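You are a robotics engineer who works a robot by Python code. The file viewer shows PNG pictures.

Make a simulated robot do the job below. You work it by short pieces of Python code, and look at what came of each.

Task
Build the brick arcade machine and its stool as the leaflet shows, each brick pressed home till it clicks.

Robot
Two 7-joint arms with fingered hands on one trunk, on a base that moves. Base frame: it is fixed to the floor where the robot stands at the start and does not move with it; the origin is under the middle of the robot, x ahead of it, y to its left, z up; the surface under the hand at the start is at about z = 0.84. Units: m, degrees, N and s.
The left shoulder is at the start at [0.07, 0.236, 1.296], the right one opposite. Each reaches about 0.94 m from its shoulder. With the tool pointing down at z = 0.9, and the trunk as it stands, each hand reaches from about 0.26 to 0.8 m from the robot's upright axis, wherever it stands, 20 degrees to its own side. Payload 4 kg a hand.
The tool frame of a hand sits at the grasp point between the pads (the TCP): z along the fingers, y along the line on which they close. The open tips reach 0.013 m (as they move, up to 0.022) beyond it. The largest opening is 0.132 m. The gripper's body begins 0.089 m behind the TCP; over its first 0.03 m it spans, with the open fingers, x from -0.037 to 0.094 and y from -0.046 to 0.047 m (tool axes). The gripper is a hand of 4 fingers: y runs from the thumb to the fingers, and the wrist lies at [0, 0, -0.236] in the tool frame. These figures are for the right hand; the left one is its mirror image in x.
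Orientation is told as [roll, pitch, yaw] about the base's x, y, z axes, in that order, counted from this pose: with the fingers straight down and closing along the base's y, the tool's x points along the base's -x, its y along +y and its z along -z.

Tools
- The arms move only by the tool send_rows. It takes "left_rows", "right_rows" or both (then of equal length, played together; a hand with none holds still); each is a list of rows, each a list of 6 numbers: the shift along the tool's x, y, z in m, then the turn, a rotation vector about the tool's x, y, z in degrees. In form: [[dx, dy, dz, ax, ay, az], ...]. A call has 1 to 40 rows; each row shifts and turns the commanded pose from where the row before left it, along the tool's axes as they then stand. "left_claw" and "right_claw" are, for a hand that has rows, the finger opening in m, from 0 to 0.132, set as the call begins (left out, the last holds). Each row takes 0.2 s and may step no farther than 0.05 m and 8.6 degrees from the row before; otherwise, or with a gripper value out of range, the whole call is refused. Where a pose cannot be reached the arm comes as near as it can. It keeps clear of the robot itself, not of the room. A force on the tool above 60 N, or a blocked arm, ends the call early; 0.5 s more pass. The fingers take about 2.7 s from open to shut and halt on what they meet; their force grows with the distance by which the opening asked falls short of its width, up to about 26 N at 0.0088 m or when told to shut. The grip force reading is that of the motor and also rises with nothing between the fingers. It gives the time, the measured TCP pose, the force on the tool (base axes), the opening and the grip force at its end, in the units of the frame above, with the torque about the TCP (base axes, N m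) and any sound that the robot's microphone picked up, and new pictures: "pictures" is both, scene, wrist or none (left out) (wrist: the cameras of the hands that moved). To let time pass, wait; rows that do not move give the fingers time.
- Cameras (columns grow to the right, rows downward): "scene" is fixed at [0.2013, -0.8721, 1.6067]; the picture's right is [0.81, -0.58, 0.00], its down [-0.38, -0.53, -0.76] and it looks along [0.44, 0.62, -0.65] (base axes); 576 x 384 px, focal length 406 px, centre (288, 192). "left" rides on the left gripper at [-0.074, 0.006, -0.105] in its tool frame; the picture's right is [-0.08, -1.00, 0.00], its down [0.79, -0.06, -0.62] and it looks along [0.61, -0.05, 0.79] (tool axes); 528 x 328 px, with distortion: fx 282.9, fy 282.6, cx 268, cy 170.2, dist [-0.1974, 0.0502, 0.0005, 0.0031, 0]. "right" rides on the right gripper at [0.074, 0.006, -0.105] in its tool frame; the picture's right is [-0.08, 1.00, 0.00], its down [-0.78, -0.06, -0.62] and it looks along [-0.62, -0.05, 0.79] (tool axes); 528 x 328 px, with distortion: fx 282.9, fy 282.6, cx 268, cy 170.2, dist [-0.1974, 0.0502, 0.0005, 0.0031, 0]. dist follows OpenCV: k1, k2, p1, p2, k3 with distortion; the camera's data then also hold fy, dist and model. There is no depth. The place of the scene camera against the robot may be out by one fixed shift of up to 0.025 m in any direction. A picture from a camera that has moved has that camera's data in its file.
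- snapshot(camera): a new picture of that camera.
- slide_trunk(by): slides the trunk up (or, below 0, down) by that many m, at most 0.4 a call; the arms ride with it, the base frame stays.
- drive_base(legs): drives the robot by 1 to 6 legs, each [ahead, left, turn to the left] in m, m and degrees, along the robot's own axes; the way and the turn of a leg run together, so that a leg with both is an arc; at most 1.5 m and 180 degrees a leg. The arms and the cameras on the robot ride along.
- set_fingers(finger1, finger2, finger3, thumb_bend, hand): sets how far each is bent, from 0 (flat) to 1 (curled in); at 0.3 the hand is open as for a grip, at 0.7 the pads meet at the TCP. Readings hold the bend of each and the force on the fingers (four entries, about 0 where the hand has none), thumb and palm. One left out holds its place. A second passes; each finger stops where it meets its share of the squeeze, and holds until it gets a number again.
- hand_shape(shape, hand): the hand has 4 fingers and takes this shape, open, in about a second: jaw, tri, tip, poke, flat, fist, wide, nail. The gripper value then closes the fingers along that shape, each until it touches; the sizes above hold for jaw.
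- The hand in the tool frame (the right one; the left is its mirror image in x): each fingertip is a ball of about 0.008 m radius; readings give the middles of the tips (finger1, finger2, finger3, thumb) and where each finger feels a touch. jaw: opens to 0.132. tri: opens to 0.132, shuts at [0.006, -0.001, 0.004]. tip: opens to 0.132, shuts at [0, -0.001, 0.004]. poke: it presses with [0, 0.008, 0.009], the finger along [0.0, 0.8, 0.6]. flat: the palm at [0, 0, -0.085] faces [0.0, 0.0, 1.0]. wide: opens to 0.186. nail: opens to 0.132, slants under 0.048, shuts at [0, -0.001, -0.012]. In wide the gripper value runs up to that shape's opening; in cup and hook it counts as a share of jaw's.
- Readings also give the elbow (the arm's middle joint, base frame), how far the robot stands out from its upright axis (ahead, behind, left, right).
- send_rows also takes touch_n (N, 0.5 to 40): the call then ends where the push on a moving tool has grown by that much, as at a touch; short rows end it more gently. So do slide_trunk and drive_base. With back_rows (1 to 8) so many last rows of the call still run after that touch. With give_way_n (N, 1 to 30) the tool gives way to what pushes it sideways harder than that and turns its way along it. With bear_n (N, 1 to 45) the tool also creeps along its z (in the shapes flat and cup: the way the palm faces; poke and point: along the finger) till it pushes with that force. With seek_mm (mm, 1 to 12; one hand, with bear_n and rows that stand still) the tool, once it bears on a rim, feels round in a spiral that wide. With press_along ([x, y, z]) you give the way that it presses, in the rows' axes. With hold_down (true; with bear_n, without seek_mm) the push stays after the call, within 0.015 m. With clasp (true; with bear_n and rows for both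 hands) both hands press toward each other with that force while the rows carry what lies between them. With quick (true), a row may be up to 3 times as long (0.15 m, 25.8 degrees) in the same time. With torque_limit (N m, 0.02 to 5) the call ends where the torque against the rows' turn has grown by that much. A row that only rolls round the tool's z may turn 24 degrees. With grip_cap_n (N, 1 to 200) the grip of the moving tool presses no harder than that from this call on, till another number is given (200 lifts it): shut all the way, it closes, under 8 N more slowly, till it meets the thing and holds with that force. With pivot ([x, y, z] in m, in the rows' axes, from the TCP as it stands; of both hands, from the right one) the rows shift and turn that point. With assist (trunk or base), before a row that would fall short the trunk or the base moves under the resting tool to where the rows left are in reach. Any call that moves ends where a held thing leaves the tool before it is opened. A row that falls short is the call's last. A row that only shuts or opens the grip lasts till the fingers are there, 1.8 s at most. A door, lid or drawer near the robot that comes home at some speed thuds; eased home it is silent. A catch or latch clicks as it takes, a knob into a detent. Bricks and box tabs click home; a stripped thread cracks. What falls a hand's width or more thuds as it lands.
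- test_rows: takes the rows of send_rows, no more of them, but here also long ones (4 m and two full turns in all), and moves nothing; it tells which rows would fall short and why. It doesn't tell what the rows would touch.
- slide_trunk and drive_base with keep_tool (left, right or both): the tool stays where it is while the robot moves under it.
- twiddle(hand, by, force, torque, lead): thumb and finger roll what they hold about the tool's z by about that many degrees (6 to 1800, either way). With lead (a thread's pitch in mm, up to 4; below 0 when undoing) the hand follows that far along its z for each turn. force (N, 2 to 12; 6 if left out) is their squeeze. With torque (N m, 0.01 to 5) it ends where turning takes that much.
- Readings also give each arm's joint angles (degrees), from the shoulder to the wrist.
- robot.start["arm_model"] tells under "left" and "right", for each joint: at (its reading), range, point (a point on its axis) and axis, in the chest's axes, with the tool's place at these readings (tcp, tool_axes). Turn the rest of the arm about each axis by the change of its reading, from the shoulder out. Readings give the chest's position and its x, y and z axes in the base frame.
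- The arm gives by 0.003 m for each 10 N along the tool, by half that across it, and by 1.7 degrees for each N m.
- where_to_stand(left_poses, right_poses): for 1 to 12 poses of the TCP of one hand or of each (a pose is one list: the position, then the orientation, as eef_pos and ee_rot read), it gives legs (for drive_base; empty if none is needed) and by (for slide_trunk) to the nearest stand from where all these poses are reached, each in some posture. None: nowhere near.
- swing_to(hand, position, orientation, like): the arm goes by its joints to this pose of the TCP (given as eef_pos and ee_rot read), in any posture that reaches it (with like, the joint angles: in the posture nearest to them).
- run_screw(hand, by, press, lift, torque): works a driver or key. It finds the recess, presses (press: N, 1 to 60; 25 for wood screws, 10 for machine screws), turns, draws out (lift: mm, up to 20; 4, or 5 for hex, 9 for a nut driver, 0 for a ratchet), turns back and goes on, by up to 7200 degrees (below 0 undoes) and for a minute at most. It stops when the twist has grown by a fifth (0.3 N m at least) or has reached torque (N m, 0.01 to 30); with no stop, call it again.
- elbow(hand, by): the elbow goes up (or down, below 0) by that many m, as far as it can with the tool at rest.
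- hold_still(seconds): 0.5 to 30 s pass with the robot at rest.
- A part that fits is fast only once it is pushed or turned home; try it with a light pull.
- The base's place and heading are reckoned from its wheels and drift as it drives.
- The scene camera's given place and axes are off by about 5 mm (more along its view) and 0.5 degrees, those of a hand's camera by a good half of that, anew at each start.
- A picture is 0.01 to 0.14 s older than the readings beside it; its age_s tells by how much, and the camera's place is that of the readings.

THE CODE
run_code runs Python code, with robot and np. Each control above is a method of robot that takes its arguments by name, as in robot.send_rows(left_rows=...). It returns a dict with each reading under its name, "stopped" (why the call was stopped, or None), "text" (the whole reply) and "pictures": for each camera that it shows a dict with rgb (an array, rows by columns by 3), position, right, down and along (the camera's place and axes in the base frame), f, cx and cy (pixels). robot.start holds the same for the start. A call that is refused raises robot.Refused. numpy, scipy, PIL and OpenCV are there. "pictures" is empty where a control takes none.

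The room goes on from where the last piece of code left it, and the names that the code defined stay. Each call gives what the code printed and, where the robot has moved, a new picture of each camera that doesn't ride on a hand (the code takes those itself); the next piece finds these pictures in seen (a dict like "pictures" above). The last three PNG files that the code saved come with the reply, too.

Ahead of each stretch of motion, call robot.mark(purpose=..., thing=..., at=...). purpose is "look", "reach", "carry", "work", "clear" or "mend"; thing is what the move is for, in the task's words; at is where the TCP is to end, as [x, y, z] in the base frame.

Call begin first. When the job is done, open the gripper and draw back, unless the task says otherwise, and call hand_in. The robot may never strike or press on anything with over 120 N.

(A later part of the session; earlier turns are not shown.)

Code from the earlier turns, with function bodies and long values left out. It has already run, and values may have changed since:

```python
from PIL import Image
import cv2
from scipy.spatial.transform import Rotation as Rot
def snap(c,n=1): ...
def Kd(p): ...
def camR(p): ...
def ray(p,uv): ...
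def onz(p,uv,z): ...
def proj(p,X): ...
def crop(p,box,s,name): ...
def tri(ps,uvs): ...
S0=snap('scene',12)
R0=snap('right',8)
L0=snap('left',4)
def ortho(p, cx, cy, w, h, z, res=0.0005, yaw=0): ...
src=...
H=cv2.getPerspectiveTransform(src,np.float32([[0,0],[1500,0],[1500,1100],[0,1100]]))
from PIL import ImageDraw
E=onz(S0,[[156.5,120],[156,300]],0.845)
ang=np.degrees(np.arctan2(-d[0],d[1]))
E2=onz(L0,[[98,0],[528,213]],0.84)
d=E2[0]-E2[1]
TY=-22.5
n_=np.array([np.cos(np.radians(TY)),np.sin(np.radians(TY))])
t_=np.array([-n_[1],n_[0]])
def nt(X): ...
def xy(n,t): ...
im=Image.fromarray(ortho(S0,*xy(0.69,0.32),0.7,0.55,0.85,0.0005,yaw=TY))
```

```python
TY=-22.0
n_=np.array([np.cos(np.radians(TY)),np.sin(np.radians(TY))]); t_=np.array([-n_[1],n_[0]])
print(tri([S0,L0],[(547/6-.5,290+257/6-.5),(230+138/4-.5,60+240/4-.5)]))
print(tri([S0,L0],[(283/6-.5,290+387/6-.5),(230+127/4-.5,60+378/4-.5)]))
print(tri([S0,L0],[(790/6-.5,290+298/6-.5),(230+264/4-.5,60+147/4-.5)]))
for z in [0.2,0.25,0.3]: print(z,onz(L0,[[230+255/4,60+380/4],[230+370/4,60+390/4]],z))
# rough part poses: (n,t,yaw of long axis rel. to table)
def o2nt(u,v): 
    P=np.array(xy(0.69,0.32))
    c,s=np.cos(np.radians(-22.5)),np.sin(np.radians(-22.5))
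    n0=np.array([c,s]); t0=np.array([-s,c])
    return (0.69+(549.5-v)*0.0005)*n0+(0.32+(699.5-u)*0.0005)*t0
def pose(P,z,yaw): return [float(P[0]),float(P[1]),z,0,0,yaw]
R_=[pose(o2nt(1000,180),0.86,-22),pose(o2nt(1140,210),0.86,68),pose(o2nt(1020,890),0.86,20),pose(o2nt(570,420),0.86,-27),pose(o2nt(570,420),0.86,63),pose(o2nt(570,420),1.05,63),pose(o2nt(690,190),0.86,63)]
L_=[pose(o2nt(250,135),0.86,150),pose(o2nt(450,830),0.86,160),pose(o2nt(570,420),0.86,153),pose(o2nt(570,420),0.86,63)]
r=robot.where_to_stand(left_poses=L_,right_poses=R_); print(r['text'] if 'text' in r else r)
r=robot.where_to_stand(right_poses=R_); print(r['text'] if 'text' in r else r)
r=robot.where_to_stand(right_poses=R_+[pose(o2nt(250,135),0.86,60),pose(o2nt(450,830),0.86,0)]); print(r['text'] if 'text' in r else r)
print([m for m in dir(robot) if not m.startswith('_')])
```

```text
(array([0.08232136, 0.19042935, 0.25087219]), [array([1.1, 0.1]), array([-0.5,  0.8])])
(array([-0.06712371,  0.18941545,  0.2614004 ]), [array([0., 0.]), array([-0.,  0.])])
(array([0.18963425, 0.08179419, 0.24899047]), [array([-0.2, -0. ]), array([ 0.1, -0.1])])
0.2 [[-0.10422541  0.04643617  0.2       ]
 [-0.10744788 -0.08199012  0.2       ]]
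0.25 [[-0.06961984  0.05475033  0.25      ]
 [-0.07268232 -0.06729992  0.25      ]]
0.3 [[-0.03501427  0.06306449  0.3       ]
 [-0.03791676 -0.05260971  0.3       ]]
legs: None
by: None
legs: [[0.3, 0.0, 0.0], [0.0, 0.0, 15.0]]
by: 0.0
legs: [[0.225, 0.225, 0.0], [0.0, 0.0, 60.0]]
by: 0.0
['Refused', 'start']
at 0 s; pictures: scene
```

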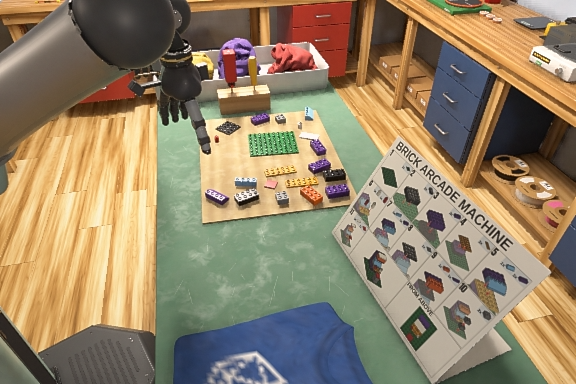

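```python
from scipy.optimize import least_squares
AM=robot.start['arm_model']
R_DOWN=np.diag([-1.,1,-1])
def rpy2R(rpy): return Rot.from_euler('xyz',rpy,degrees=True).as_matrix()@R_DOWN
def R2rpy(R): return Rot.from_matrix(R@R_DOWN.T).as_euler('xyz',degrees=True)
def fk(h,q,pts=False):
    m=AM[h]; R=np.eye(3); t=np.zeros(3); P=[]
    for i in range(7):
        a=np.array(m['axis'][i]); a=a/np.linalg.norm(a); p=np.array(m['point'][i])
        P.append(R@p+t)
        Ri=Rot.from_rotvec(a*np.radians(q[i]-m['at'][i])).as_matrix()
        t=t+R@(p-Ri@p); R=R@Ri
    out=(R@np.array(m['tcp'])+t, R@np.array(m['tool_axes']).T)
    return out+(np.array(P),) if pts else out
def ik(h,p,R,q0=None):
    m=AM[h]; rg=np.array(m['range']); q0=np.array(m['at'] if q0 is None else q0,float)
    q0=np.clip(q0,rg[:,0]+.1,rg[:,1]-.1)
    def f(q):
        pp,RR=fk(h,q); return np.r_[(pp-p)*1000,Rot.from_matrix(RR@R.T).as_rotvec()*200,(q-q0)*0.003]
    s=least_squares(f,q0,bounds=(rg[:,0],rg[:,1]),max_nfev=60)
    return s.x,np.linalg.norm(s.fun[:6])
import time
t0=time.time()
for dz in [-0.43,-0.33]:
  print('dz',dz)
  for x in [0.75,0.7,0.65,0.6,0.5,0.4,0.3,0.25]:
    s=''
    for y in [0.3,0.2,0.1,0,-0.15,-0.3]:
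        q,e=ik('right',np.array([x,y,dz]),rpy2R([0,0,0]))
        s+=f'{e:5.0f}(j4 {q[3]:3.0f} j7 {q[6]:4.0f}) '
    print(x,s)
print(time.time()-t0)
```

```text
dz -0.43
0.75   148(j4  29 j7   68)   102(j4  28 j7   86)    66(j4  18 j7   71)    43(j4  18 j7   62)    23(j4  19 j7   49)    21(j4  18 j7   37) 
0.7   121(j4  30 j7   -1)    81(j4  33 j7   80)    41(j4  26 j7   74)    17(j4  21 j7   61)     0(j4  32 j7   50)     0(j4  31 j7   34) 
0.65   103(j4  33 j7    9)    62(j4  36 j7   72)    20(j4  36 j7   80)     0(j4  33 j7   57)     0(j4  54 j7   48)     0(j4  54 j7   32) 
0.6    88(j4  36 j7   25)    44(j4  35 j7   63)     2(j4  39 j7   72)     0(j4  58 j7   67)     0(j4  73 j7   56)     0(j4  74 j7   41) 
0.5    63(j4  46 j7   61)    14(j4  42 j7   63)     0(j4  69 j7   81)     0(j4  86 j7   82)     0(j4  99 j7   71)     0(j4 100 j7   51) 
0.4    50(j4  60 j7   77)     0(j4  66 j7   89)     0(j4  91 j7   99)     0(j4 106 j7   97)     0(j4 119 j7   83)     0(j4 120 j7   59) 
0.3    50(j4  73 j7   90)     0(j4  81 j7  104)     0(j4 106 j7  116)     0(j4 121 j7  114)     0(j4 136 j7   99)     0(j4 137 j7   64) 
0.25    54(j4  79 j7   96)     7(j4  89 j7  112)     0(j4 111 j7  125)     0(j4 127 j7  125)     0(j4 143 j7  109)     0(j4 144 j7   66) 
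dz -0.33
0.75   137(j4  34 j7   79)    92(j4  32 j7   90)    56(j4  23 j7   73)    35(j4  23 j7   61)    17(j4  23 j7   45)    16(j4  22 j7   30) 
0.7   118(j4  37 j7   74)    72(j4  38 j7   86)    32(j4  31 j7   77)     9(j4  26 j7   59)     0(j4  34 j7   37)     0(j4  32 j7   21) 
0.65   100(j4  40 j7   70)    54(j4  41 j7   79)    13(j4  43 j7   84)     0(j4  44 j7   58)     0(j4  62 j7   50)     0(j4  63 j7   35) 
0.6    84(j4  43 j7   69)    38(j4  43 j7   72)     0(j4  36 j7   59)     0(j4  66 j7   68)     0(j4  80 j7   59)     0(j4  80 j7   43) 
0.5    60(j4  54 j7   77)     9(j4  50 j7   74)     0(j4  75 j7   82)     0(j4  93 j7   85)     0(j4 106 j7   74)     0(j4 106 j7   54) 
0.4    49(j4  68 j7   91)     0(j4  76 j7  100)     0(j4  98 j7  104)     0(j4 113 j7  102)     0(j4 127 j7   89)     0(j4 127 j7   64) 
0.3    52(j4  83 j7  105)     0(j4  90 j7  113)     0(j4 113 j7  122)     0(j4 129 j7  121)     4(j4 144 j7  106)     9(j4 144 j7   71) 
0.25    59(j4  90 j7  111)     9(j4  98 j7  121)     0(j4 119 j7  131)     0(j4 136 j7  133)    33(j4 144 j7  111)    38(j4 144 j7   67) 
19.73447060585022
at 0 s; pictures: none, as the robot has not moved
```

```python
S0=snap('scene',24)
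im=cv2.warpPerspective(S0['f32'],H,(1500,1100),flags=cv2.INTER_CUBIC)
im=np.clip((im/ im.max())**0.6*255,0,255).astype(np.uint8)
def cr(b,s=2): 
    c=im[b[1]:b[3],b[0]:b[2]]; return cv2.resize(c,(560,600),interpolation=cv2.INTER_CUBIC)
top=np.hstack([cr((320,110,610,430)),cr((605,110,895,430)),cr((1180,110,1470,430))])
bot=np.hstack([cr((320,435,610,755)),cr((895,435,1185,755)),cr((1040,770,1330,1080))])
Image.fromarray(np.vstack([top,bot])).save('a.png')
Image.fromarray(R0['rgb']).crop((0,150,190,328)).rotate(180).resize((1140,1068),Image.LANCZOS).save('b.png')
```

```text
code7:4: RuntimeWarning: invalid value encountered in power
  im=np.clip((im/ im.max())**0.6*255,0,255).astype(np.uint8)
code7:4: RuntimeWarning: invalid value encountered in cast
  im=np.clip((im/ im.max())**0.6*255,0,255).astype(np.uint8)
at 0 s; pictures: a.png, b.png
```

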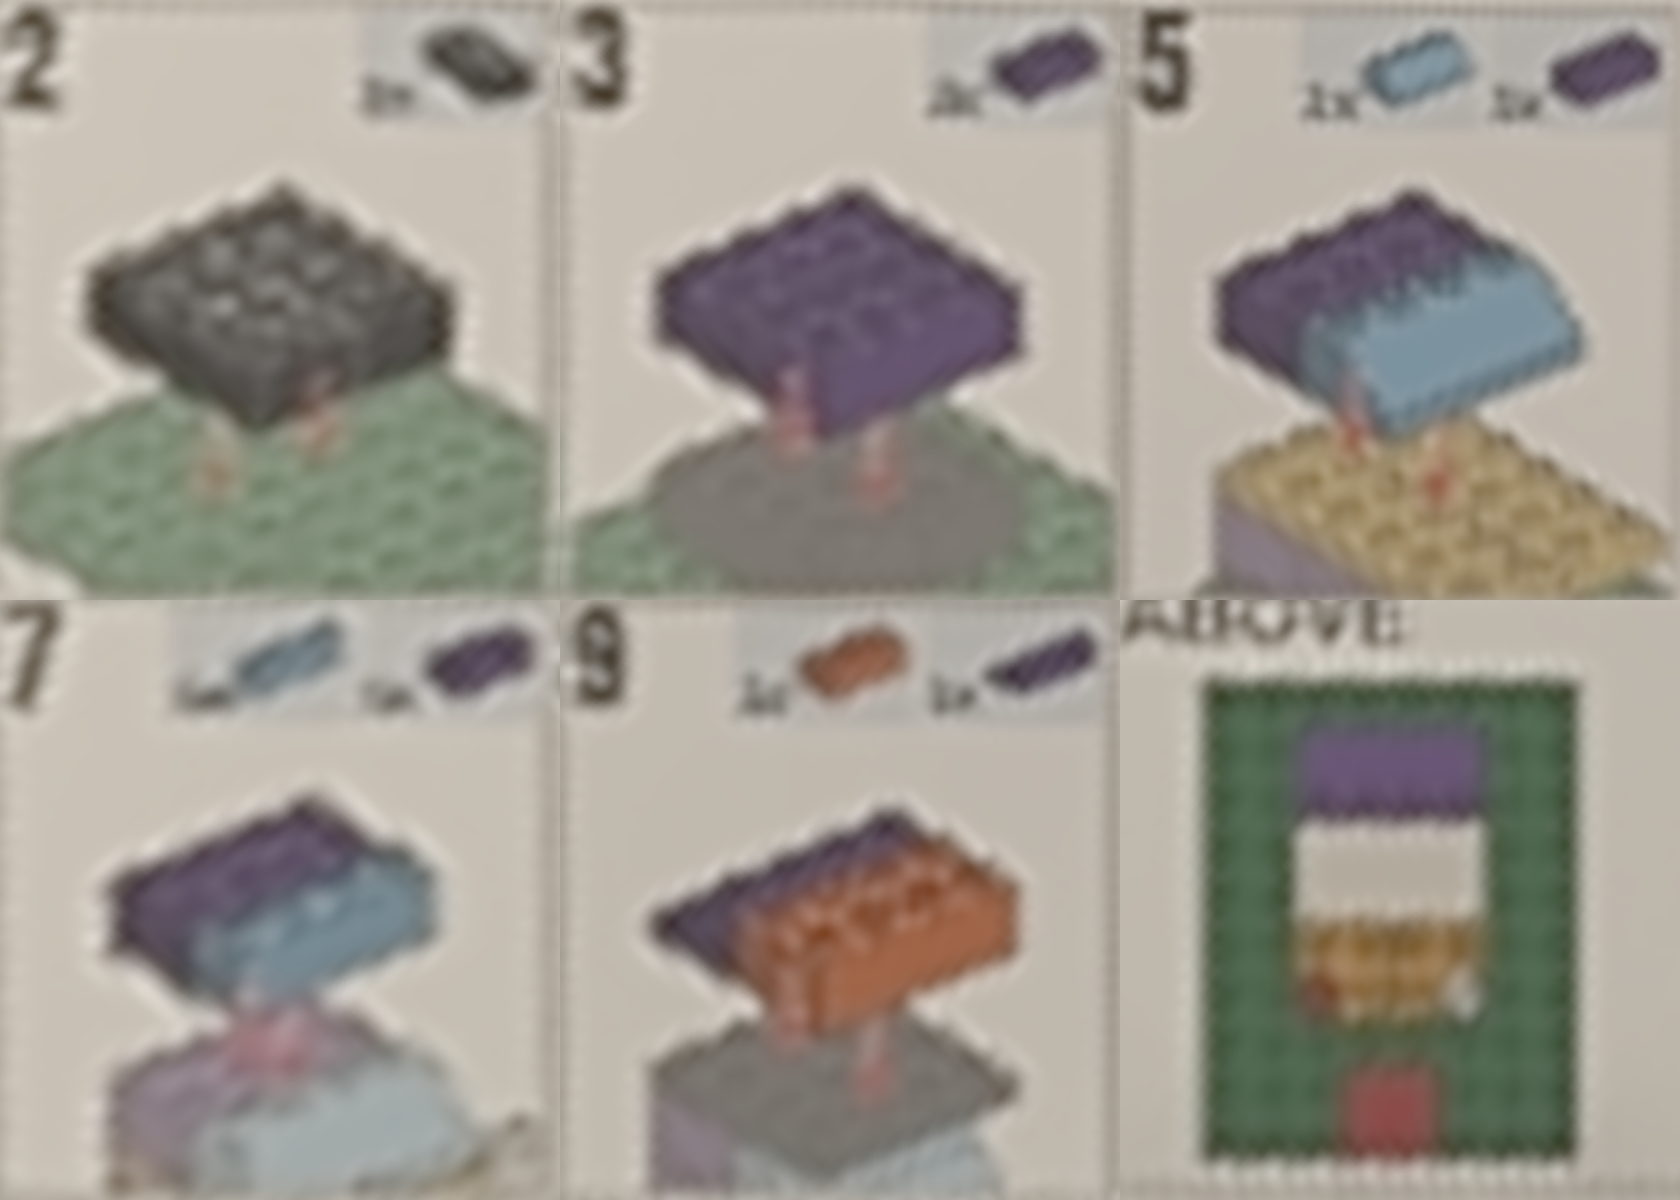

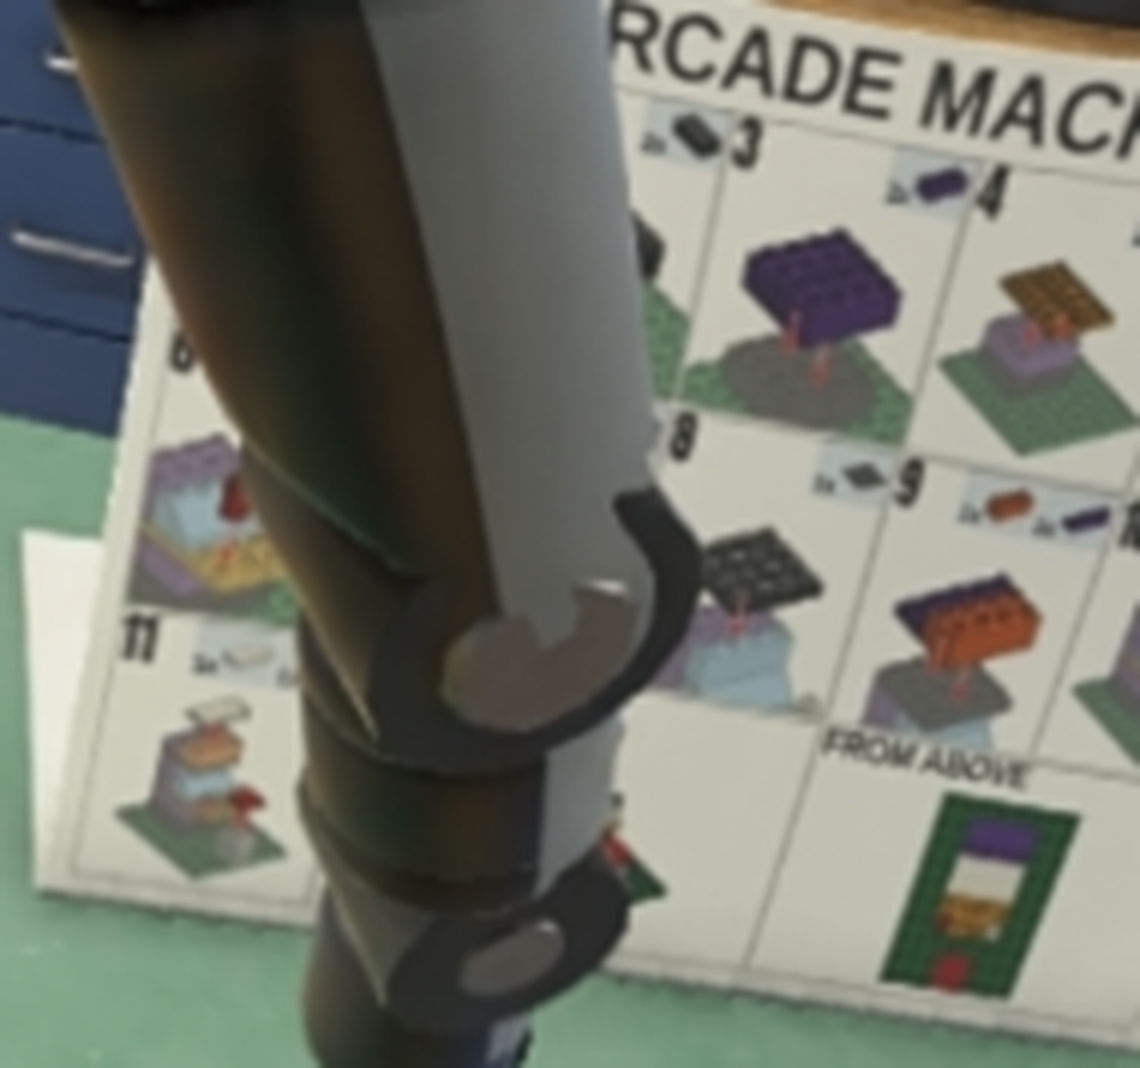

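```python
from scipy.spatial.transform import Slerp
from scipy.interpolate import PchipInterpolator
ST=dict(robot.start)
def upd(r):
    global ST
    ST.update({k:v for k,v in r.items() if k!='pictures'}); return r
def cur(h): return np.array(ST[h+'_eef_pos'],float), rpy2R(ST[h+'_ee_rot'])
def show(r,h=None):
    print('t',r.get('time'),'stopped',r.get('stopped'))
    for hh in ([h] if h else ['left','right']):
        print(hh,*[f"{k}={r.get(hh+'_'+k)}" for k in ['eef_pos','ee_rot','ft_force','torque','gripper_width','grip_force','finger forces','joint angles']])
    known=('time:','left_','right_','trunk travel','robot x','stands out','chest ')
    for l in r['text'].split('\n'):
        if l.strip() and not l.startswith(known): print('  >',l)
def rows_from(p0,R0,poses):
    rows=[];p,R=p0,R0
    for q,Q in poses:
        rows.append([float(x) for x in np.r_[R.T@(q-p),Rot.from_matrix(R.T@Q).as_rotvec(degrees=True)]]); p,R=q,Q
    return rows
def smooth_poses(h,wps,step=0.035,astep=8.0,nmin=2,start=None):
    # wps: [x,y,z,yaw(,roll,pitch)], yaw continuous from the present one; flowing path with ease in and out
    p0,R0=cur(h) if start is None else start
    e=R2rpy(R0); W=[np.r_[w,np.zeros(6-len(w))] for w in wps]
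    y0=YAW.get(h,e[2]); y0=e[2]+360*np.round((y0-e[2])/360)
    P=np.array([np.r_[p0,y0,e[0],e[1]]]+W)
    def L(D): return np.maximum(np.linalg.norm(D[:,:3],axis=1)/step,np.maximum(np.linalg.norm(D[:,3:],axis=1)/astep,1e-6))
    s=np.r_[0,np.cumsum(L(np.diff(P,axis=0)))]
    f=PchipInterpolator(s,P); D=f(np.linspace(0,s[-1],600)); s2=np.r_[0,np.cumsum(L(np.diff(D,axis=0)))]
    n=max(nmin,int(np.ceil(s2[-1]+1.0)))
    w=np.ones(n); 
    if n>=3: w[0]=0.55; w[-1]=0.45
    u=np.cumsum(w)/w.sum()*s2[-1]
    Q=np.array([np.interp(u,s2,D[:,i]) for i in range(6)]).T
    return p0,R0,[(q[:3],rpy2R([q[4],q[5],q[3]])) for q in Q],Q
YAW={'left':0.,'right':0.}
def go(h,wps,claw=None,step=0.035,astep=8.0,nmin=2,test=False,**kw):
    p0,R0,poses,Q=smooth_poses(h,wps,step,astep,nmin)
    rows=rows_from(p0,R0,poses)
    if test: 
        r=robot.test_rows(**{h+'_rows':rows[:40]}); print(len(rows),'rows;',r['text']); return r
    for i in range(0,len(rows),40):
        a={h+'_rows':rows[i:i+40]}
        if claw is not None and i==0: a[h+'_claw']=claw
        r=upd(robot.send_rows(**a,**kw))
        if r['stopped']: break
    e=ST[h+'_ee_rot'][2]; yy=Q[-1,3]; YAW[h]=e+360*np.round((yy-e)/360)
    return r
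go('left',[[0.33,0.29,1.16,0]],test=True)
robot.mark(purpose='clear',thing='left hand clear of the screwdrivers and the work',at=[0.33,0.29,1.16])
r=go('left',[[0.33,0.29,1.16,0]]); show(r,'left')
```

```text
8 rows; every row is in reach
left fingertips at the last pose, as now bent (base frame): [[0.352, 0.364, 1.157], [0.329, 0.364, 1.157], [0.306, 0.364, 1.157], [0.329, 0.214, 1.158]]
t 2.8 stopped None
left eef_pos=[0.3286, 0.2896, 1.1617] ee_rot=[0.0, 0.0, 0.0] ft_force=[0.8, 0.8, -0.2] torque=[0.02, 0.02, 0.03] gripper_width=0.1318 grip_force=0.2 finger forces=[0.0, 0.1, 0.0, 0.0, 0.0, 0.0] joint angles=[158.4, 61.7, -125.8, 142.5, -84.5, 38.6, -107.2]
  > left joints allow a turn about the tool's z of: [60.0, -280.0]
at 3 s; pictures: scene
```

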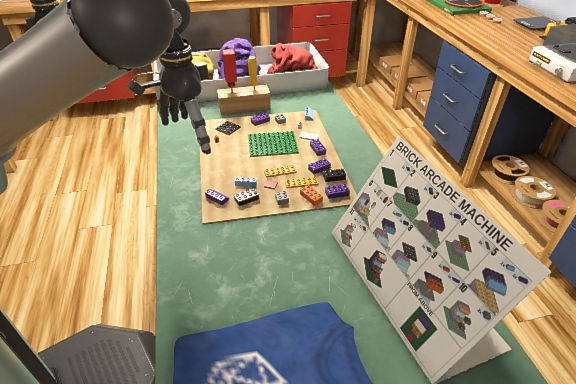

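```python
robot.mark(purpose='reach',thing='stand in front of the bricks',at=[0.70,0.0,1.15])
r=upd(robot.drive_base(legs=[[0,0,-23]])); show(r); print(r['robot x, y, heading'])
R1=snap('right',8)
Image.fromarray(R1['rgb']).rotate(180).resize((1584,984),Image.LANCZOS).save('a.png')
```

```text
t 4.5 stopped None
left eef_pos=[0.4166, 0.1371, 1.1628] ee_rot=[0.0, 0.1, -23.3] ft_force=[-0.4, -0.4, -0.1] torque=[-0.04, 0.02, 0.03] gripper_width=0.1318 grip_force=0.0 finger forces=[0.1, 0.1, 0.1, 0.0, 0.1, 0.1] joint angles=[158.4, 61.8, -125.7, 142.6, -84.5, 38.6, -107.2]
right eef_pos=[0.3527, -0.3318, 1.1533] ee_rot=[0.0, 0.1, -23.2] ft_force=[0.5, 0.3, 0.2] torque=[-0.03, -0.01, 0.02] gripper_width=0.1319 grip_force=0.0 finger forces=[0.0, 0.1, 0.0, 0.0, 0.0, 0.0] joint angles=[127.5, 36.9, -105.7, 116.4, -83.7, 29.7, 77.0]
[-0.0007, 0.0031, -23.3]
at 5 s; pictures: scene, a.png
```

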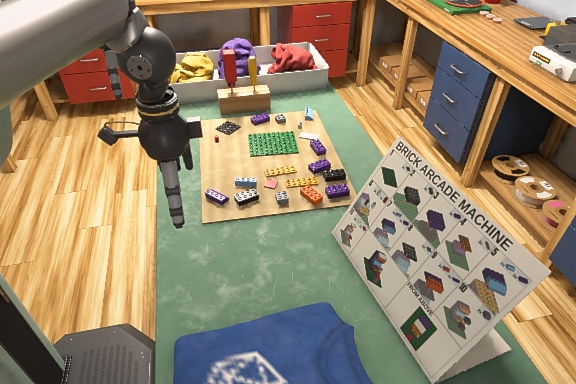

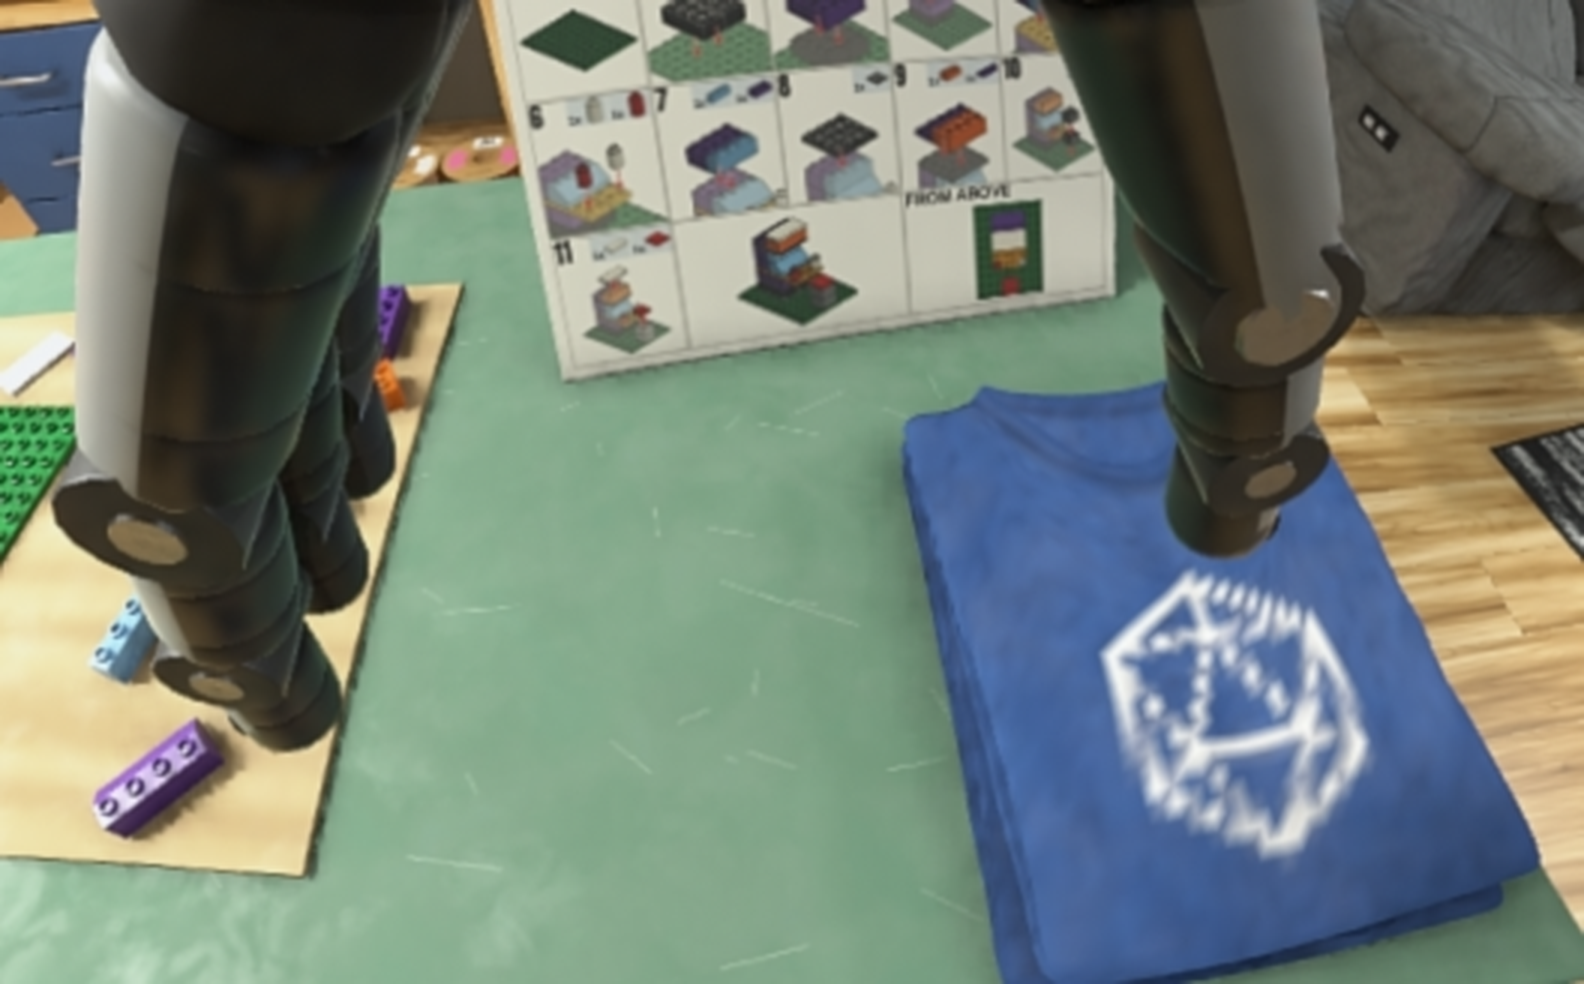

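```python
S1=snap('scene',16)
r=upd(robot.drive_base(legs=[[0.22,0.345,0]])); show(r); print(r['robot x, y, heading'],r['chest position'],r['chest axes'])
R2=snap('right',8); L2=snap('left',8)
Image.fromarray(R2['rgb']).rotate(180).resize((1584,984),Image.LANCZOS).save('a.png')
Image.fromarray(L2['rgb']).resize((1056,656),Image.LANCZOS).save('b.png')
```

```text
t 11.5 stopped stopped in leg 1: the robot was blocked (the scanner: something stands in the base's way); the commanded pose is now the measured one
left eef_pos=[0.7038, 0.3281, 1.1617] ee_rot=[0.0, 0.1, -23.3] ft_force=[0.4, 0.6, -0.1] torque=[-0.04, 0.03, -0.01] gripper_width=0.1318 grip_force=0.0 finger forces=[0.1, 0.0, 0.0, 0.0, 0.0, 0.0] joint angles=[158.4, 61.8, -125.7, 142.6, -84.5, 38.6, -107.2]
right eef_pos=[0.6414, -0.1413, 1.1518] ee_rot=[0.1, 0.1, -23.2] ft_force=[-0.5, 0.3, 0.7] torque=[-0.02, -0.02, 0.02] gripper_width=0.1319 grip_force=0.0 finger forces=[0.1, 0.0, 0.0, 0.0, 0.0, 0.0] joint angles=[127.5, 36.9, -105.8, 116.4, -83.7, 29.7, 77.0]
  > stops so far: 1
  > stopped in leg 1: the robot was blocked (the scanner: something stands in the base's way); the commanded pose is now the measured one
[0.2874, 0.1876, -23.4] [0.2905, 0.1889, 1.295] [[0.9183, -0.3959, -0.0027], [0.3959, 0.9183, -0.0006], [0.0027, -0.0006, 1.0]]
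at 11 s; pictures: scene, a.png, b.png
```

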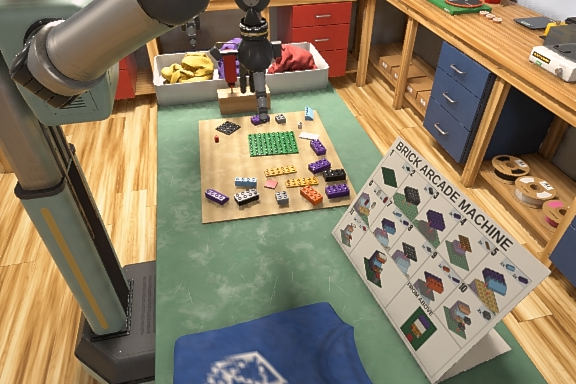

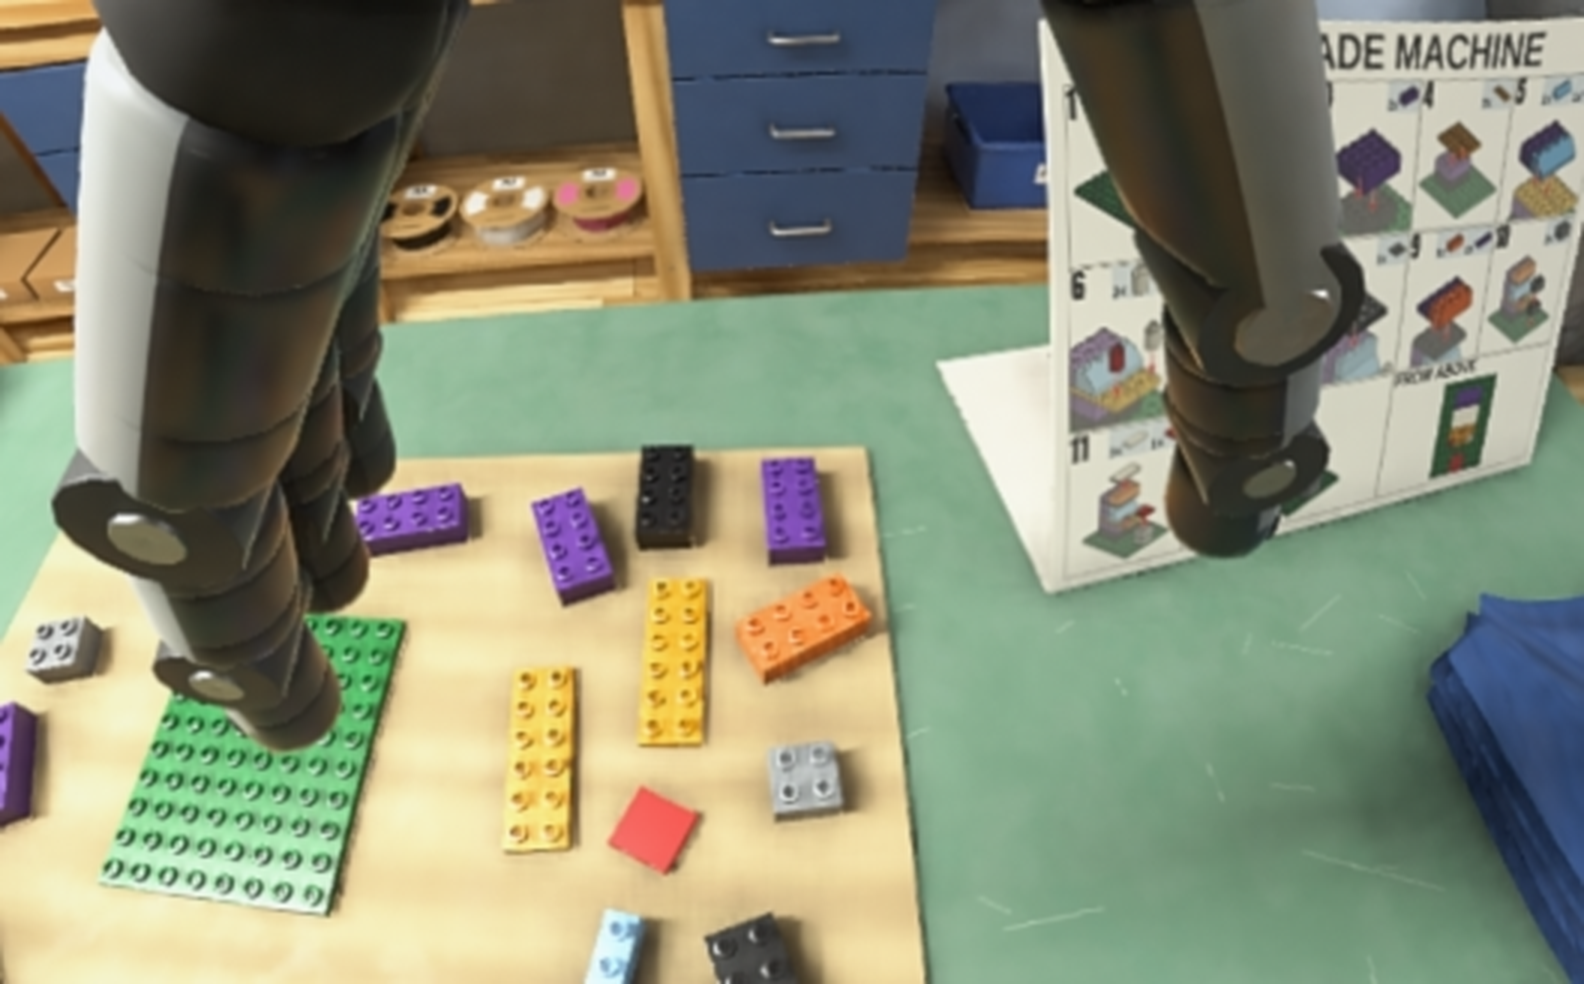

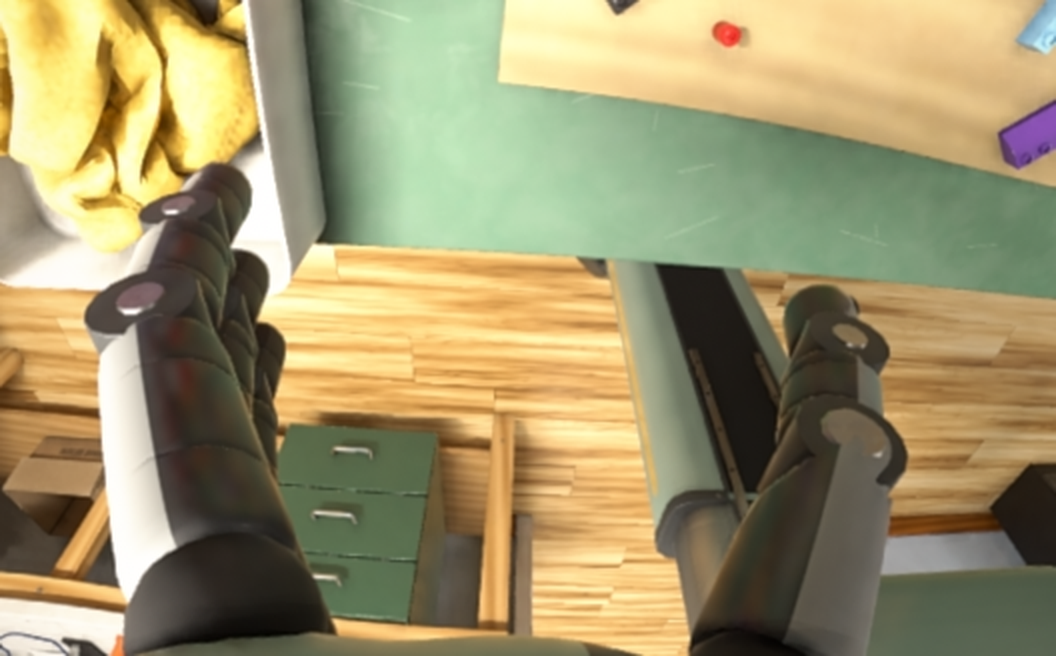

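```python
def base(): return np.array(ST['robot x, y, heading'],float)
def legs2pose(legs):
    x,y,h=base()
    for a,l,t in legs:
        c,s=np.cos(np.radians(h)),np.sin(np.radians(h)); x+=c*a-s*l; y+=s*a+c*l; h+=t
    return nt([x,y,0])[0][:2],h
print(legs2pose([]))
def ask(L=None,R=None):
    a={}
    if L: a['left_poses']=[pose(xy(n,t),z,y) for n,t,z,y in L]
    if R: a['right_poses']=[pose(xy(n,t),z,y) for n,t,z,y in R]
    r=robot.where_to_stand(**a); print(L,R,'->',r['legs'],r['by'], legs2pose(r['legs']) if r['legs'] is not None else None)
ask(R=[(1.0,0.1,0.86,0)])
ask(R=[(1.1,0.1,0.86,0)])
ask(R=[(1.2,0.1,0.86,0)])
ask(R=[(1.35,0.1,0.86,0)])
ask(L=[(1.0,0.55,0.86,0)])
ask(L=[(1.1,0.55,0.86,0)])
ask(L=[(1.1,0.8,0.86,0)])
ask(L=[(0.89,0.55,0.86,0)])
ask(L=[(0.89,0.55,0.86,0),(0.765,0.385,0.86,150)],R=[(0.88,0.17,0.86,0),(0.765,0.385,0.86,-27)])
```

```text
(array([0.196, 0.282]), np.float64(-23.4))
None [(1.0, 0.1, 0.86, 0)] -> [[0.075, -0.15, 0.0], [0.0, 0.0, 30.0]] -0.2 (array([0.268, 0.13 ]), np.float64(6.600000000000001))
None [(1.1, 0.1, 0.86, 0)] -> [[0.075, -0.225, 0.0], [0.0, 0.0, 60.0]] -0.2 (array([0.266, 0.055]), np.float64(36.6))
None [(1.2, 0.1, 0.86, 0)] -> [[1.125, 0.075, 0.0]] 0.0 (array([1.323, 0.329]), np.float64(-23.4))
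None [(1.35, 0.1, 0.86, 0)] -> [[1.125, 0.3, 0.0]] 0.0 (array([1.328, 0.554]), np.float64(-23.4))
[(1.0, 0.55, 0.86, 0)] None -> [[0.075, -0.15, 0.0], [0.0, 0.0, -30.0]] -0.2 (array([0.268, 0.13 ]), np.float64(-53.4))
[(1.1, 0.55, 0.86, 0)] None -> [[1.125, 0.0, 0.0]] 0.0 (array([1.321, 0.254]), np.float64(-23.4))
[(1.1, 0.8, 0.86, 0)] None -> [[1.125, 0.0, 0.0]] 0.0 (array([1.321, 0.254]), np.float64(-23.4))
[(0.89, 0.55, 0.86, 0)] None -> [[0.075, -0.15, 0.0], [0.0, 0.0, -15.0]] 0.0 (array([0.268, 0.13 ]), np.float64(-38.4))
[(0.89, 0.55, 0.86, 0), (0.765, 0.385, 0.86, 150)] [(0.88, 0.17, 0.86, 0), (0.765, 0.385, 0.86, -27)] -> [] -0.2 (array([0.196, 0.282]), np.float64(-23.4))
at 11 s; pictures: scene
```

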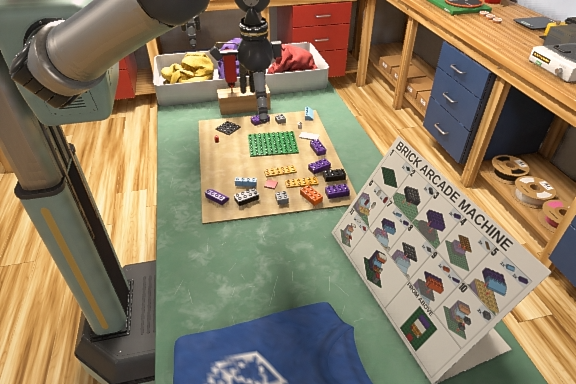

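```python
def rel(p,pos,rot):
    R=rpy2R(rot); return np.round(R.T@(p['position']-np.array(pos)),4), np.round(camR(p)@R,4).tolist()
print(rel(R0,robot.start['right_eef_pos'],robot.start['right_ee_rot']))
print(rel(R1,[0.3527, -0.3318, 1.1533],[0.0, 0.1, -23.2]))
print(rel(R2,[0.6414, -0.1413, 1.1518],[0.1, 0.1, -23.2]))
print(rel(L0,robot.start['left_eef_pos'],robot.start['left_ee_rot']))
print(rel(L2,[0.7038, 0.3281, 1.1617],[0.0, 0.1, -23.3]))
for i in range(3):
    r=robot.snapshot(camera='right'); print(r.keys()); print(r['pictures']['right']['position'],r['pictures']['right']['along'],r.get('right_eef_pos'))
print(r['text'])
print(R0['position'],R1['position'],R2['position'])
```

```text
(array([ 0.0765,  0.0058, -0.1049]), [[-0.0764, 0.9971, -0.0028], [-0.7849, -0.0619, -0.6166], [-0.6149, -0.0449, 0.7873]])
(array([ 0.0743,  0.0043, -0.1057]), [[-0.0801, 0.9968, 0.0003], [-0.7842, -0.0628, -0.6173], [-0.6153, -0.0497, 0.7867]])
(array([ 0.0748,  0.0052, -0.1056]), [[-0.0809, 0.9967, 0.0041], [-0.7841, -0.0611, -0.6176], [-0.6153, -0.0532, 0.7865]])
(array([-0.0734,  0.0058, -0.1071]), [[-0.0772, -0.997, -0.0011], [0.7837, -0.06, -0.6182], [0.6163, -0.0486, 0.786]])
(array([-0.0756,  0.0062, -0.106 ]), [[-0.0767, -0.9971, 0.0019], [0.7846, -0.0615, -0.6169], [0.6152, -0.0459, 0.787]])
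dict_keys(['stopped', 'text', 'taken', 'pictures'])
[ 0.5748 -0.1073  1.2575] [ 0.5439 -0.2895 -0.7876] None
dict_keys(['stopped', 'text', 'taken', 'pictures'])
[ 0.5748 -0.1073  1.2575] [ 0.5439 -0.2895 -0.7876] None
dict_keys(['stopped', 'text', 'taken', 'pictures'])
[ 0.5748 -0.1073  1.2575] [ 0.5439 -0.2895 -0.7876] None
taken
[ 0.3801 -0.1609  1.2562] [ 0.2863 -0.2987  1.2591] [ 0.5748 -0.1073  1.2575]
at 11 s; pictures: none, as the robot has not moved
```

```python
from scipy.ndimage import map_coordinates, gaussian_filter
PT=0.016; HB=0.0192; HP=0.0064; SR=0.0048; SH=0.0038; GAP=0.0002
def Rz(a): a=np.radians(a); return np.array([[np.cos(a),-np.sin(a),0],[np.sin(a),np.cos(a),0],[0,0,1]])
def mk(nx,ny,h,studs=True,slope=False,rnd=False):
    a,b=nx*PT/2-GAP/2,ny*PT/2-GAP/2
    if rnd:
        N=16; th=np.arange(N)*2*np.pi/N; V=np.array([[a*np.cos(t),a*np.sin(t),z] for z in (0,h) for t in th])
        F=[list(range(N))[::-1],list(range(N,2*N))]+[[i,(i+1)%N,N+(i+1)%N,N+i] for i in range(N)]
    else:
        prof=[(-b,0),(b,0),(b,h),(-b,h)] if not slope else [(-b,0),(b,0),(b,h),(0,h),(-b,0.0034)]  # slope falls towards -y
        N=len(prof); V=np.array([[x,y,z] for x in (-a,a) for y,z in prof])
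        F=[list(range(N))[::-1],list(range(N,2*N))]+[[i,(i+1)%N,N+(i+1)%N,N+i] for i in range(N)]
    c=V.mean(0); Ns=[];ds=[]
    for f in F:
        n=np.cross(V[f[1]]-V[f[0]],V[f[2]]-V[f[0]]); n/=np.linalg.norm(n)
        if n@(V[f[0]]-c)<0: n=-n
        Ns.append(n); ds.append(n@V[f[0]])
    E={}
    for k,f in enumerate(F):
        for i in range(len(f)): E.setdefault(tuple(sorted((f[i],f[(i+1)%len(f)]))),[]).append(k)
    S=[[(i-(nx-1)/2)*PT,(j-(ny-1)/2)*PT,h] for i in range(nx) for j in range(ny) if not(slope and j==0)] if studs else []
    return dict(V=V,F=F,N=np.array(Ns),d=np.array(ds),E=E,S=np.array(S).reshape(-1,3),h=h,nx=nx,ny=ny,rnd=rnd,slope=slope)
def models():
    return dict(b24=mk(4,2,HB),b14=mk(4,1,HB),b22=mk(2,2,HB),sl=mk(4,2,HB,slope=True),p26=mk(6,2,HP),p44=mk(4,4,HP),t24=mk(4,2,HP,False),t22=mk(2,2,HP,False),r11=mk(1,1,HB,rnd=True),base=mk(10,8,HBASE))
HBASE=0.0032
M=models()
def T_of(x,y,z,yaw,roll=0,pitch=0):
    T=np.eye(4); T[:3,:3]=Rz(yaw)@Rot.from_euler('xy',[roll,pitch],degrees=True).as_matrix(); T[:3,3]=[x,y,z]; return T
def ap(T,X): return np.asarray(X)@T[:3,:3].T+T[:3,3]
def hit_convex(m,T,o,X,eps=0.0006):
    Ti=np.linalg.inv(T); o=ap(Ti,o); D=ap(Ti,X)-o
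    den=D@m['N'].T; num=(m['d']-eps)-m['N']@o
    with np.errstate(all='ignore'): t=num/den
    t0=np.max(np.where(den<0,t,-9),1); t1=np.min(np.where(den>0,t,9),1)
    h=(t0<t1)&(t0<0.999)&(t1>0)
    for s in m['S']:   # studs as short cylinders
        with np.errstate(all='ignore'):
            for zz in (s[2]+SH*0.95,s[2]+SH*0.5,s[2]+SH*0.1):
                t=(zz-o[2])/D[:,2]; P=o[:2]+D[:,:2]*t[:,None]
                h|=(np.linalg.norm(P-s[:2],axis=1)<SR+0.0002)&(t>0)&((1-t)*np.linalg.norm(D,axis=1)>0.0035)
    return h
def samples(m,T,o,ds=0.002,studs=True):
    ol=ap(np.linalg.inv(T),o); vis=(m['N']@ol-m['d'])>0; P=[];D=[];K=[]
    for (i,j),fs in m['E'].items():
        if not vis[fs].any(): continue
        if m['rnd'] and vis[fs].all() and min(fs)>=2: continue
        A,B=m['V'][i],m['V'][j]; L=np.linalg.norm(B-A); n=max(1,int(L/ds))
        u=(np.arange(n)+.5)/n
        if L>0.01: u=u[(u*L>0.0015)&((1-u)*L>0.0015)]
        for t in u: P.append(A+(B-A)*t); D.append((B-A)/L); K.append(1 if vis[fs].all() else 0)
    if studs:
        for s in m['S']:
            for t in np.arange(10)*np.pi/5:
                P.append(s+[SR*np.cos(t),SR*np.sin(t),SH]); D.append([-np.sin(t),np.cos(t),0]); K.append(2)
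    return np.array(P),np.array(D),np.array(K)
def prep(p):
    if 'g' not in p:
        f=np.sqrt(np.clip(p.get('f32',p['rgb'].astype(np.float32)),0,255)+8)*16
        p['g']=[gaussian_filter(f[...,c],0.5) for c in range(3)]
    return p['g']
def search(p,uv,nrm,rng):
    g=prep(p); s=np.arange(-rng-0.5,rng+0.51,0.25); Q=uv[:,None,:]+nrm[:,None,:]*s[None,:,None]; tg=np.c_[-nrm[:,1],nrm[:,0]]
    G=0
    for c in range(3):
        I=sum(map_coordinates(g[c],[Q[...,1]+k*tg[:,1:2],Q[...,0]+k*tg[:,0:1]],order=1,mode='nearest') for k in (-0.7,0,0.7))/3
        G=G+(I[:,4:]-I[:,:-4])**2
    G=np.sqrt(G); s=s[2:-2]; Gw=G*np.exp(-0.5*(s/(rng*0.9))**2); k=np.argmax(Gw,1)
    # centroid of the peak
    W=np.clip(G-0.6*G[np.arange(len(k)),k][:,None],0,None)*(np.abs(s[None]-s[k][:,None])<=1.0)
    off=(W*s).sum(1)/np.maximum(W.sum(1),1e-9); mag=G[np.arange(len(k)),k]
    ok=(k>0)&(k<len(s)-1)&(mag>6)
    return off,mag,ok
def observe(p,m,T,rng,occ=(),studs=True,ds=0.002):
    o=np.array(p['position']); P,D,K=samples(m,T,o,ds,studs); X=ap(T,P)
    keep=~hit_convex(m,T,o,X)
    for mm,TT in occ: keep&=~hit_convex(mm,TT,o,X,0.0002)
    uv=proj(p,X); h,w=p['rgb'].shape[:2]
    Xc=(X-o)@camR(p).T
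    keep&=(uv[:,0]>3)&(uv[:,0]<w-4)&(uv[:,1]>3)&(uv[:,1]<h-4)&(Xc[:,2]>0.01)&(np.hypot(Xc[:,0],Xc[:,1])<1.6*Xc[:,2])
    if p.get('mask') is not None:
        ui=np.clip(np.round(uv).astype(int),0,[w-1,h-1]); keep&=~p['mask'][ui[:,1],ui[:,0]]
    P,D,K,X,uv=P[keep],D[keep],K[keep],X[keep],uv[keep]
    if len(P)==0: return None
    t=proj(p,ap(T,P+D*1e-4))-uv; t/=np.linalg.norm(t,axis=1,keepdims=True); nr=np.c_[-t[:,1],t[:,0]]
    off,mag,ok=search(p,uv,nr,rng)
    w=np.clip(mag/30,0.2,1)*np.choose(K,[1,0.7,0.5])
    return dict(P=P[ok],q=(uv+nr*off[:,None])[ok],n=nr[ok],w=w[ok],K=K[ok],all=uv)
def fit(ps,m,x0,free=(0,1,3),occ=(),rngs=(5,3,2,1.5,1.5),studs=True,prior=None):
    x=np.array(list(x0)+[0]*(6-len(x0)),float); xi=x.copy(); sc=np.array([1e-3,1e-3,1e-3,1,1,1]); free=list(free)
    for rng in rngs:
        obs=[(p,observe(p,m,T_of(*x),rng,occ,studs and rng<=2)) for p in ps]; obs=[(p,o) for p,o in obs if o is not None and len(o['P'])]
        if not obs: return x,9,0
        def f(d):
            y=x.copy(); y[free]+=d*sc[free]; T=T_of(*y)
            r=np.concatenate([((proj(p,ap(T,o['P']))-o['q'])*o['n']).sum(1)*o['w'] for p,o in obs])
            return np.r_[r,d*0.02] if prior is None else np.r_[r,((y-xi)/sc/np.array(prior))[free]*0.5]
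        s=least_squares(f,np.zeros(len(free)),loss='soft_l1',f_scale=0.25*rng/1.5); x[free]+=s.x*sc[free]
    return x,float(np.median(np.abs(s.fun))),len(s.fun)
def overlay(p,items,box=None,s=3,name='a.png',rot=False,margin=25,gamma=1.0):
    h,w=p['rgb'].shape[:2]; o=np.array(p['position']); pts=[]
    for m,T in items:
        P,D,K=samples(m,T,o,0.0012); X=ap(T,P); keep=np.ones(len(X),bool)
        for mm,TT in items: keep&=~hit_convex(mm,TT,o,X)
        Xc=(X-o)@camR(p).T; keep&=(Xc[:,2]>0.01)&(np.hypot(Xc[:,0],Xc[:,1])<1.6*Xc[:,2])
        pts.append(proj(p,X[keep]))
    pts=np.vstack(pts)
    if box is None: box=(0,0,w,h)
    if box=='auto':
        box=(max(0,int(pts[:,0].min()-margin)),max(0,int(pts[:,1].min()-margin)),min(w,int(pts[:,0].max()+margin)),min(h,int(pts[:,1].max()+margin))); s=min(7,1100/(box[2]-box[0]),900/(box[3]-box[1]))
    rgb=(255*(p['rgb']/255.)**gamma).astype(np.uint8)
    im=Image.fromarray(rgb).crop(box); im=im.resize((int(im.width*s),int(im.height*s)),Image.BICUBIC); d=ImageDraw.Draw(im)
    for u,v in pts:
        a,b=(u+.5-box[0])*s-.5,(v+.5-box[1])*s-.5; d.rectangle([a-.5,b-.5,a+.5,b+.5],fill=(255,0,255) if False else (0,255,255))
    if rot: im=im.rotate(180)
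    if name: im.save(name)
    return im
# first guesses from the table-aligned scene ortho picture (bottom centres)
G=dict(base=('base',568,473,-5),blackA=('b24',1075,725,15),blackB=('b24',1003,180,-3),pur1=('b24',1150,210,-2),pur2=('b24',895,248,18),pur3=('b24',705,195,92),pur4=('b24',270,497,15),
 yel1=('p26',875,490,-1),yel2=('p26',1010,388,-3),orange=('b24',1155,365,-65),grey1=('b22',1138,530,0),grey2=('b22',298,355,0),redt=('t22',988,568,-28),whitet=('t24',540,213,-22),
 blue14=('b14',952,712,-12),psl=('sl',1025,888,135),bsl=('sl',268,143,78),blk44=('p44',308,738,45),rr=('r11',460,830,0),wr=('r11',425,245,0))
ZB=0.848
PS={};KIND={}
for k,(kind,u,v,a) in G.items():
    KIND[k]=kind; PS[k]=np.array([*o2nt(u,v),ZB,a-22.5,0,0])
for k in PS:
    x,e,n=fit([S1],M[KIND[k]],PS[k],rngs=(2.5,2,1.5,1.2),studs=False); PS[k]=x; print(k,nt(x[:3])[0],round(x[3]-TY,1),round(e,2),n)
def items(ks=None): return [(M[KIND[k]],T_of(*PS[k])) for k in (ks or PS)]
overlay(S1,items(),(190,95,365,230),8,'a.png'); overlay(R2,items(),(180,0,528,200),4,'b.png',rot=True)
```

```text
base [0.733 0.378 0.848] -6.8 0.28 374
blackA [0.603 0.124 0.848] 14.4 0.27 132
blackB [0.873 0.16  0.848] -3.0 0.27 134
pur1 [0.857 0.087 0.848] -0.6 0.21 135
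pur2 [0.842 0.211 0.848] 16.6 0.27 134
pur3 [0.867 0.311 0.848] 94.7 0.24 139
pur4 [0.718 0.531 0.848] 14.7 0.29 128
yel1 [0.721 0.224 0.848] 0.6 0.15 153
yel2 [0.778 0.156 0.848] -4.7 0.14 149
orange [0.78  0.089 0.848] -68.6 0.18 145
grey1 [0.698 0.096 0.848] 0.3 0.14 93
grey2 [0.789 0.514 0.848] 3.9 0.26 89
redt [0.681 0.17  0.848] -27.2 0.14 88
whitet [0.861 0.392 0.848] -29.8 0.17 133
blue14 [0.612 0.189 0.848] -19.9 0.12 106
psl [0.524 0.149 0.848] 132.4 0.24 172
bsl [0.901 0.526 0.848] 73.2 0.13 106
blk44 [0.601 0.509 0.848] 42.7 0.5 156
rr [0.553 0.439 0.848] 4.3 0.09 36
wr [0.846 0.455 0.848] 37.8 0.13 38
at 11 s; pictures: a.png, b.png
```

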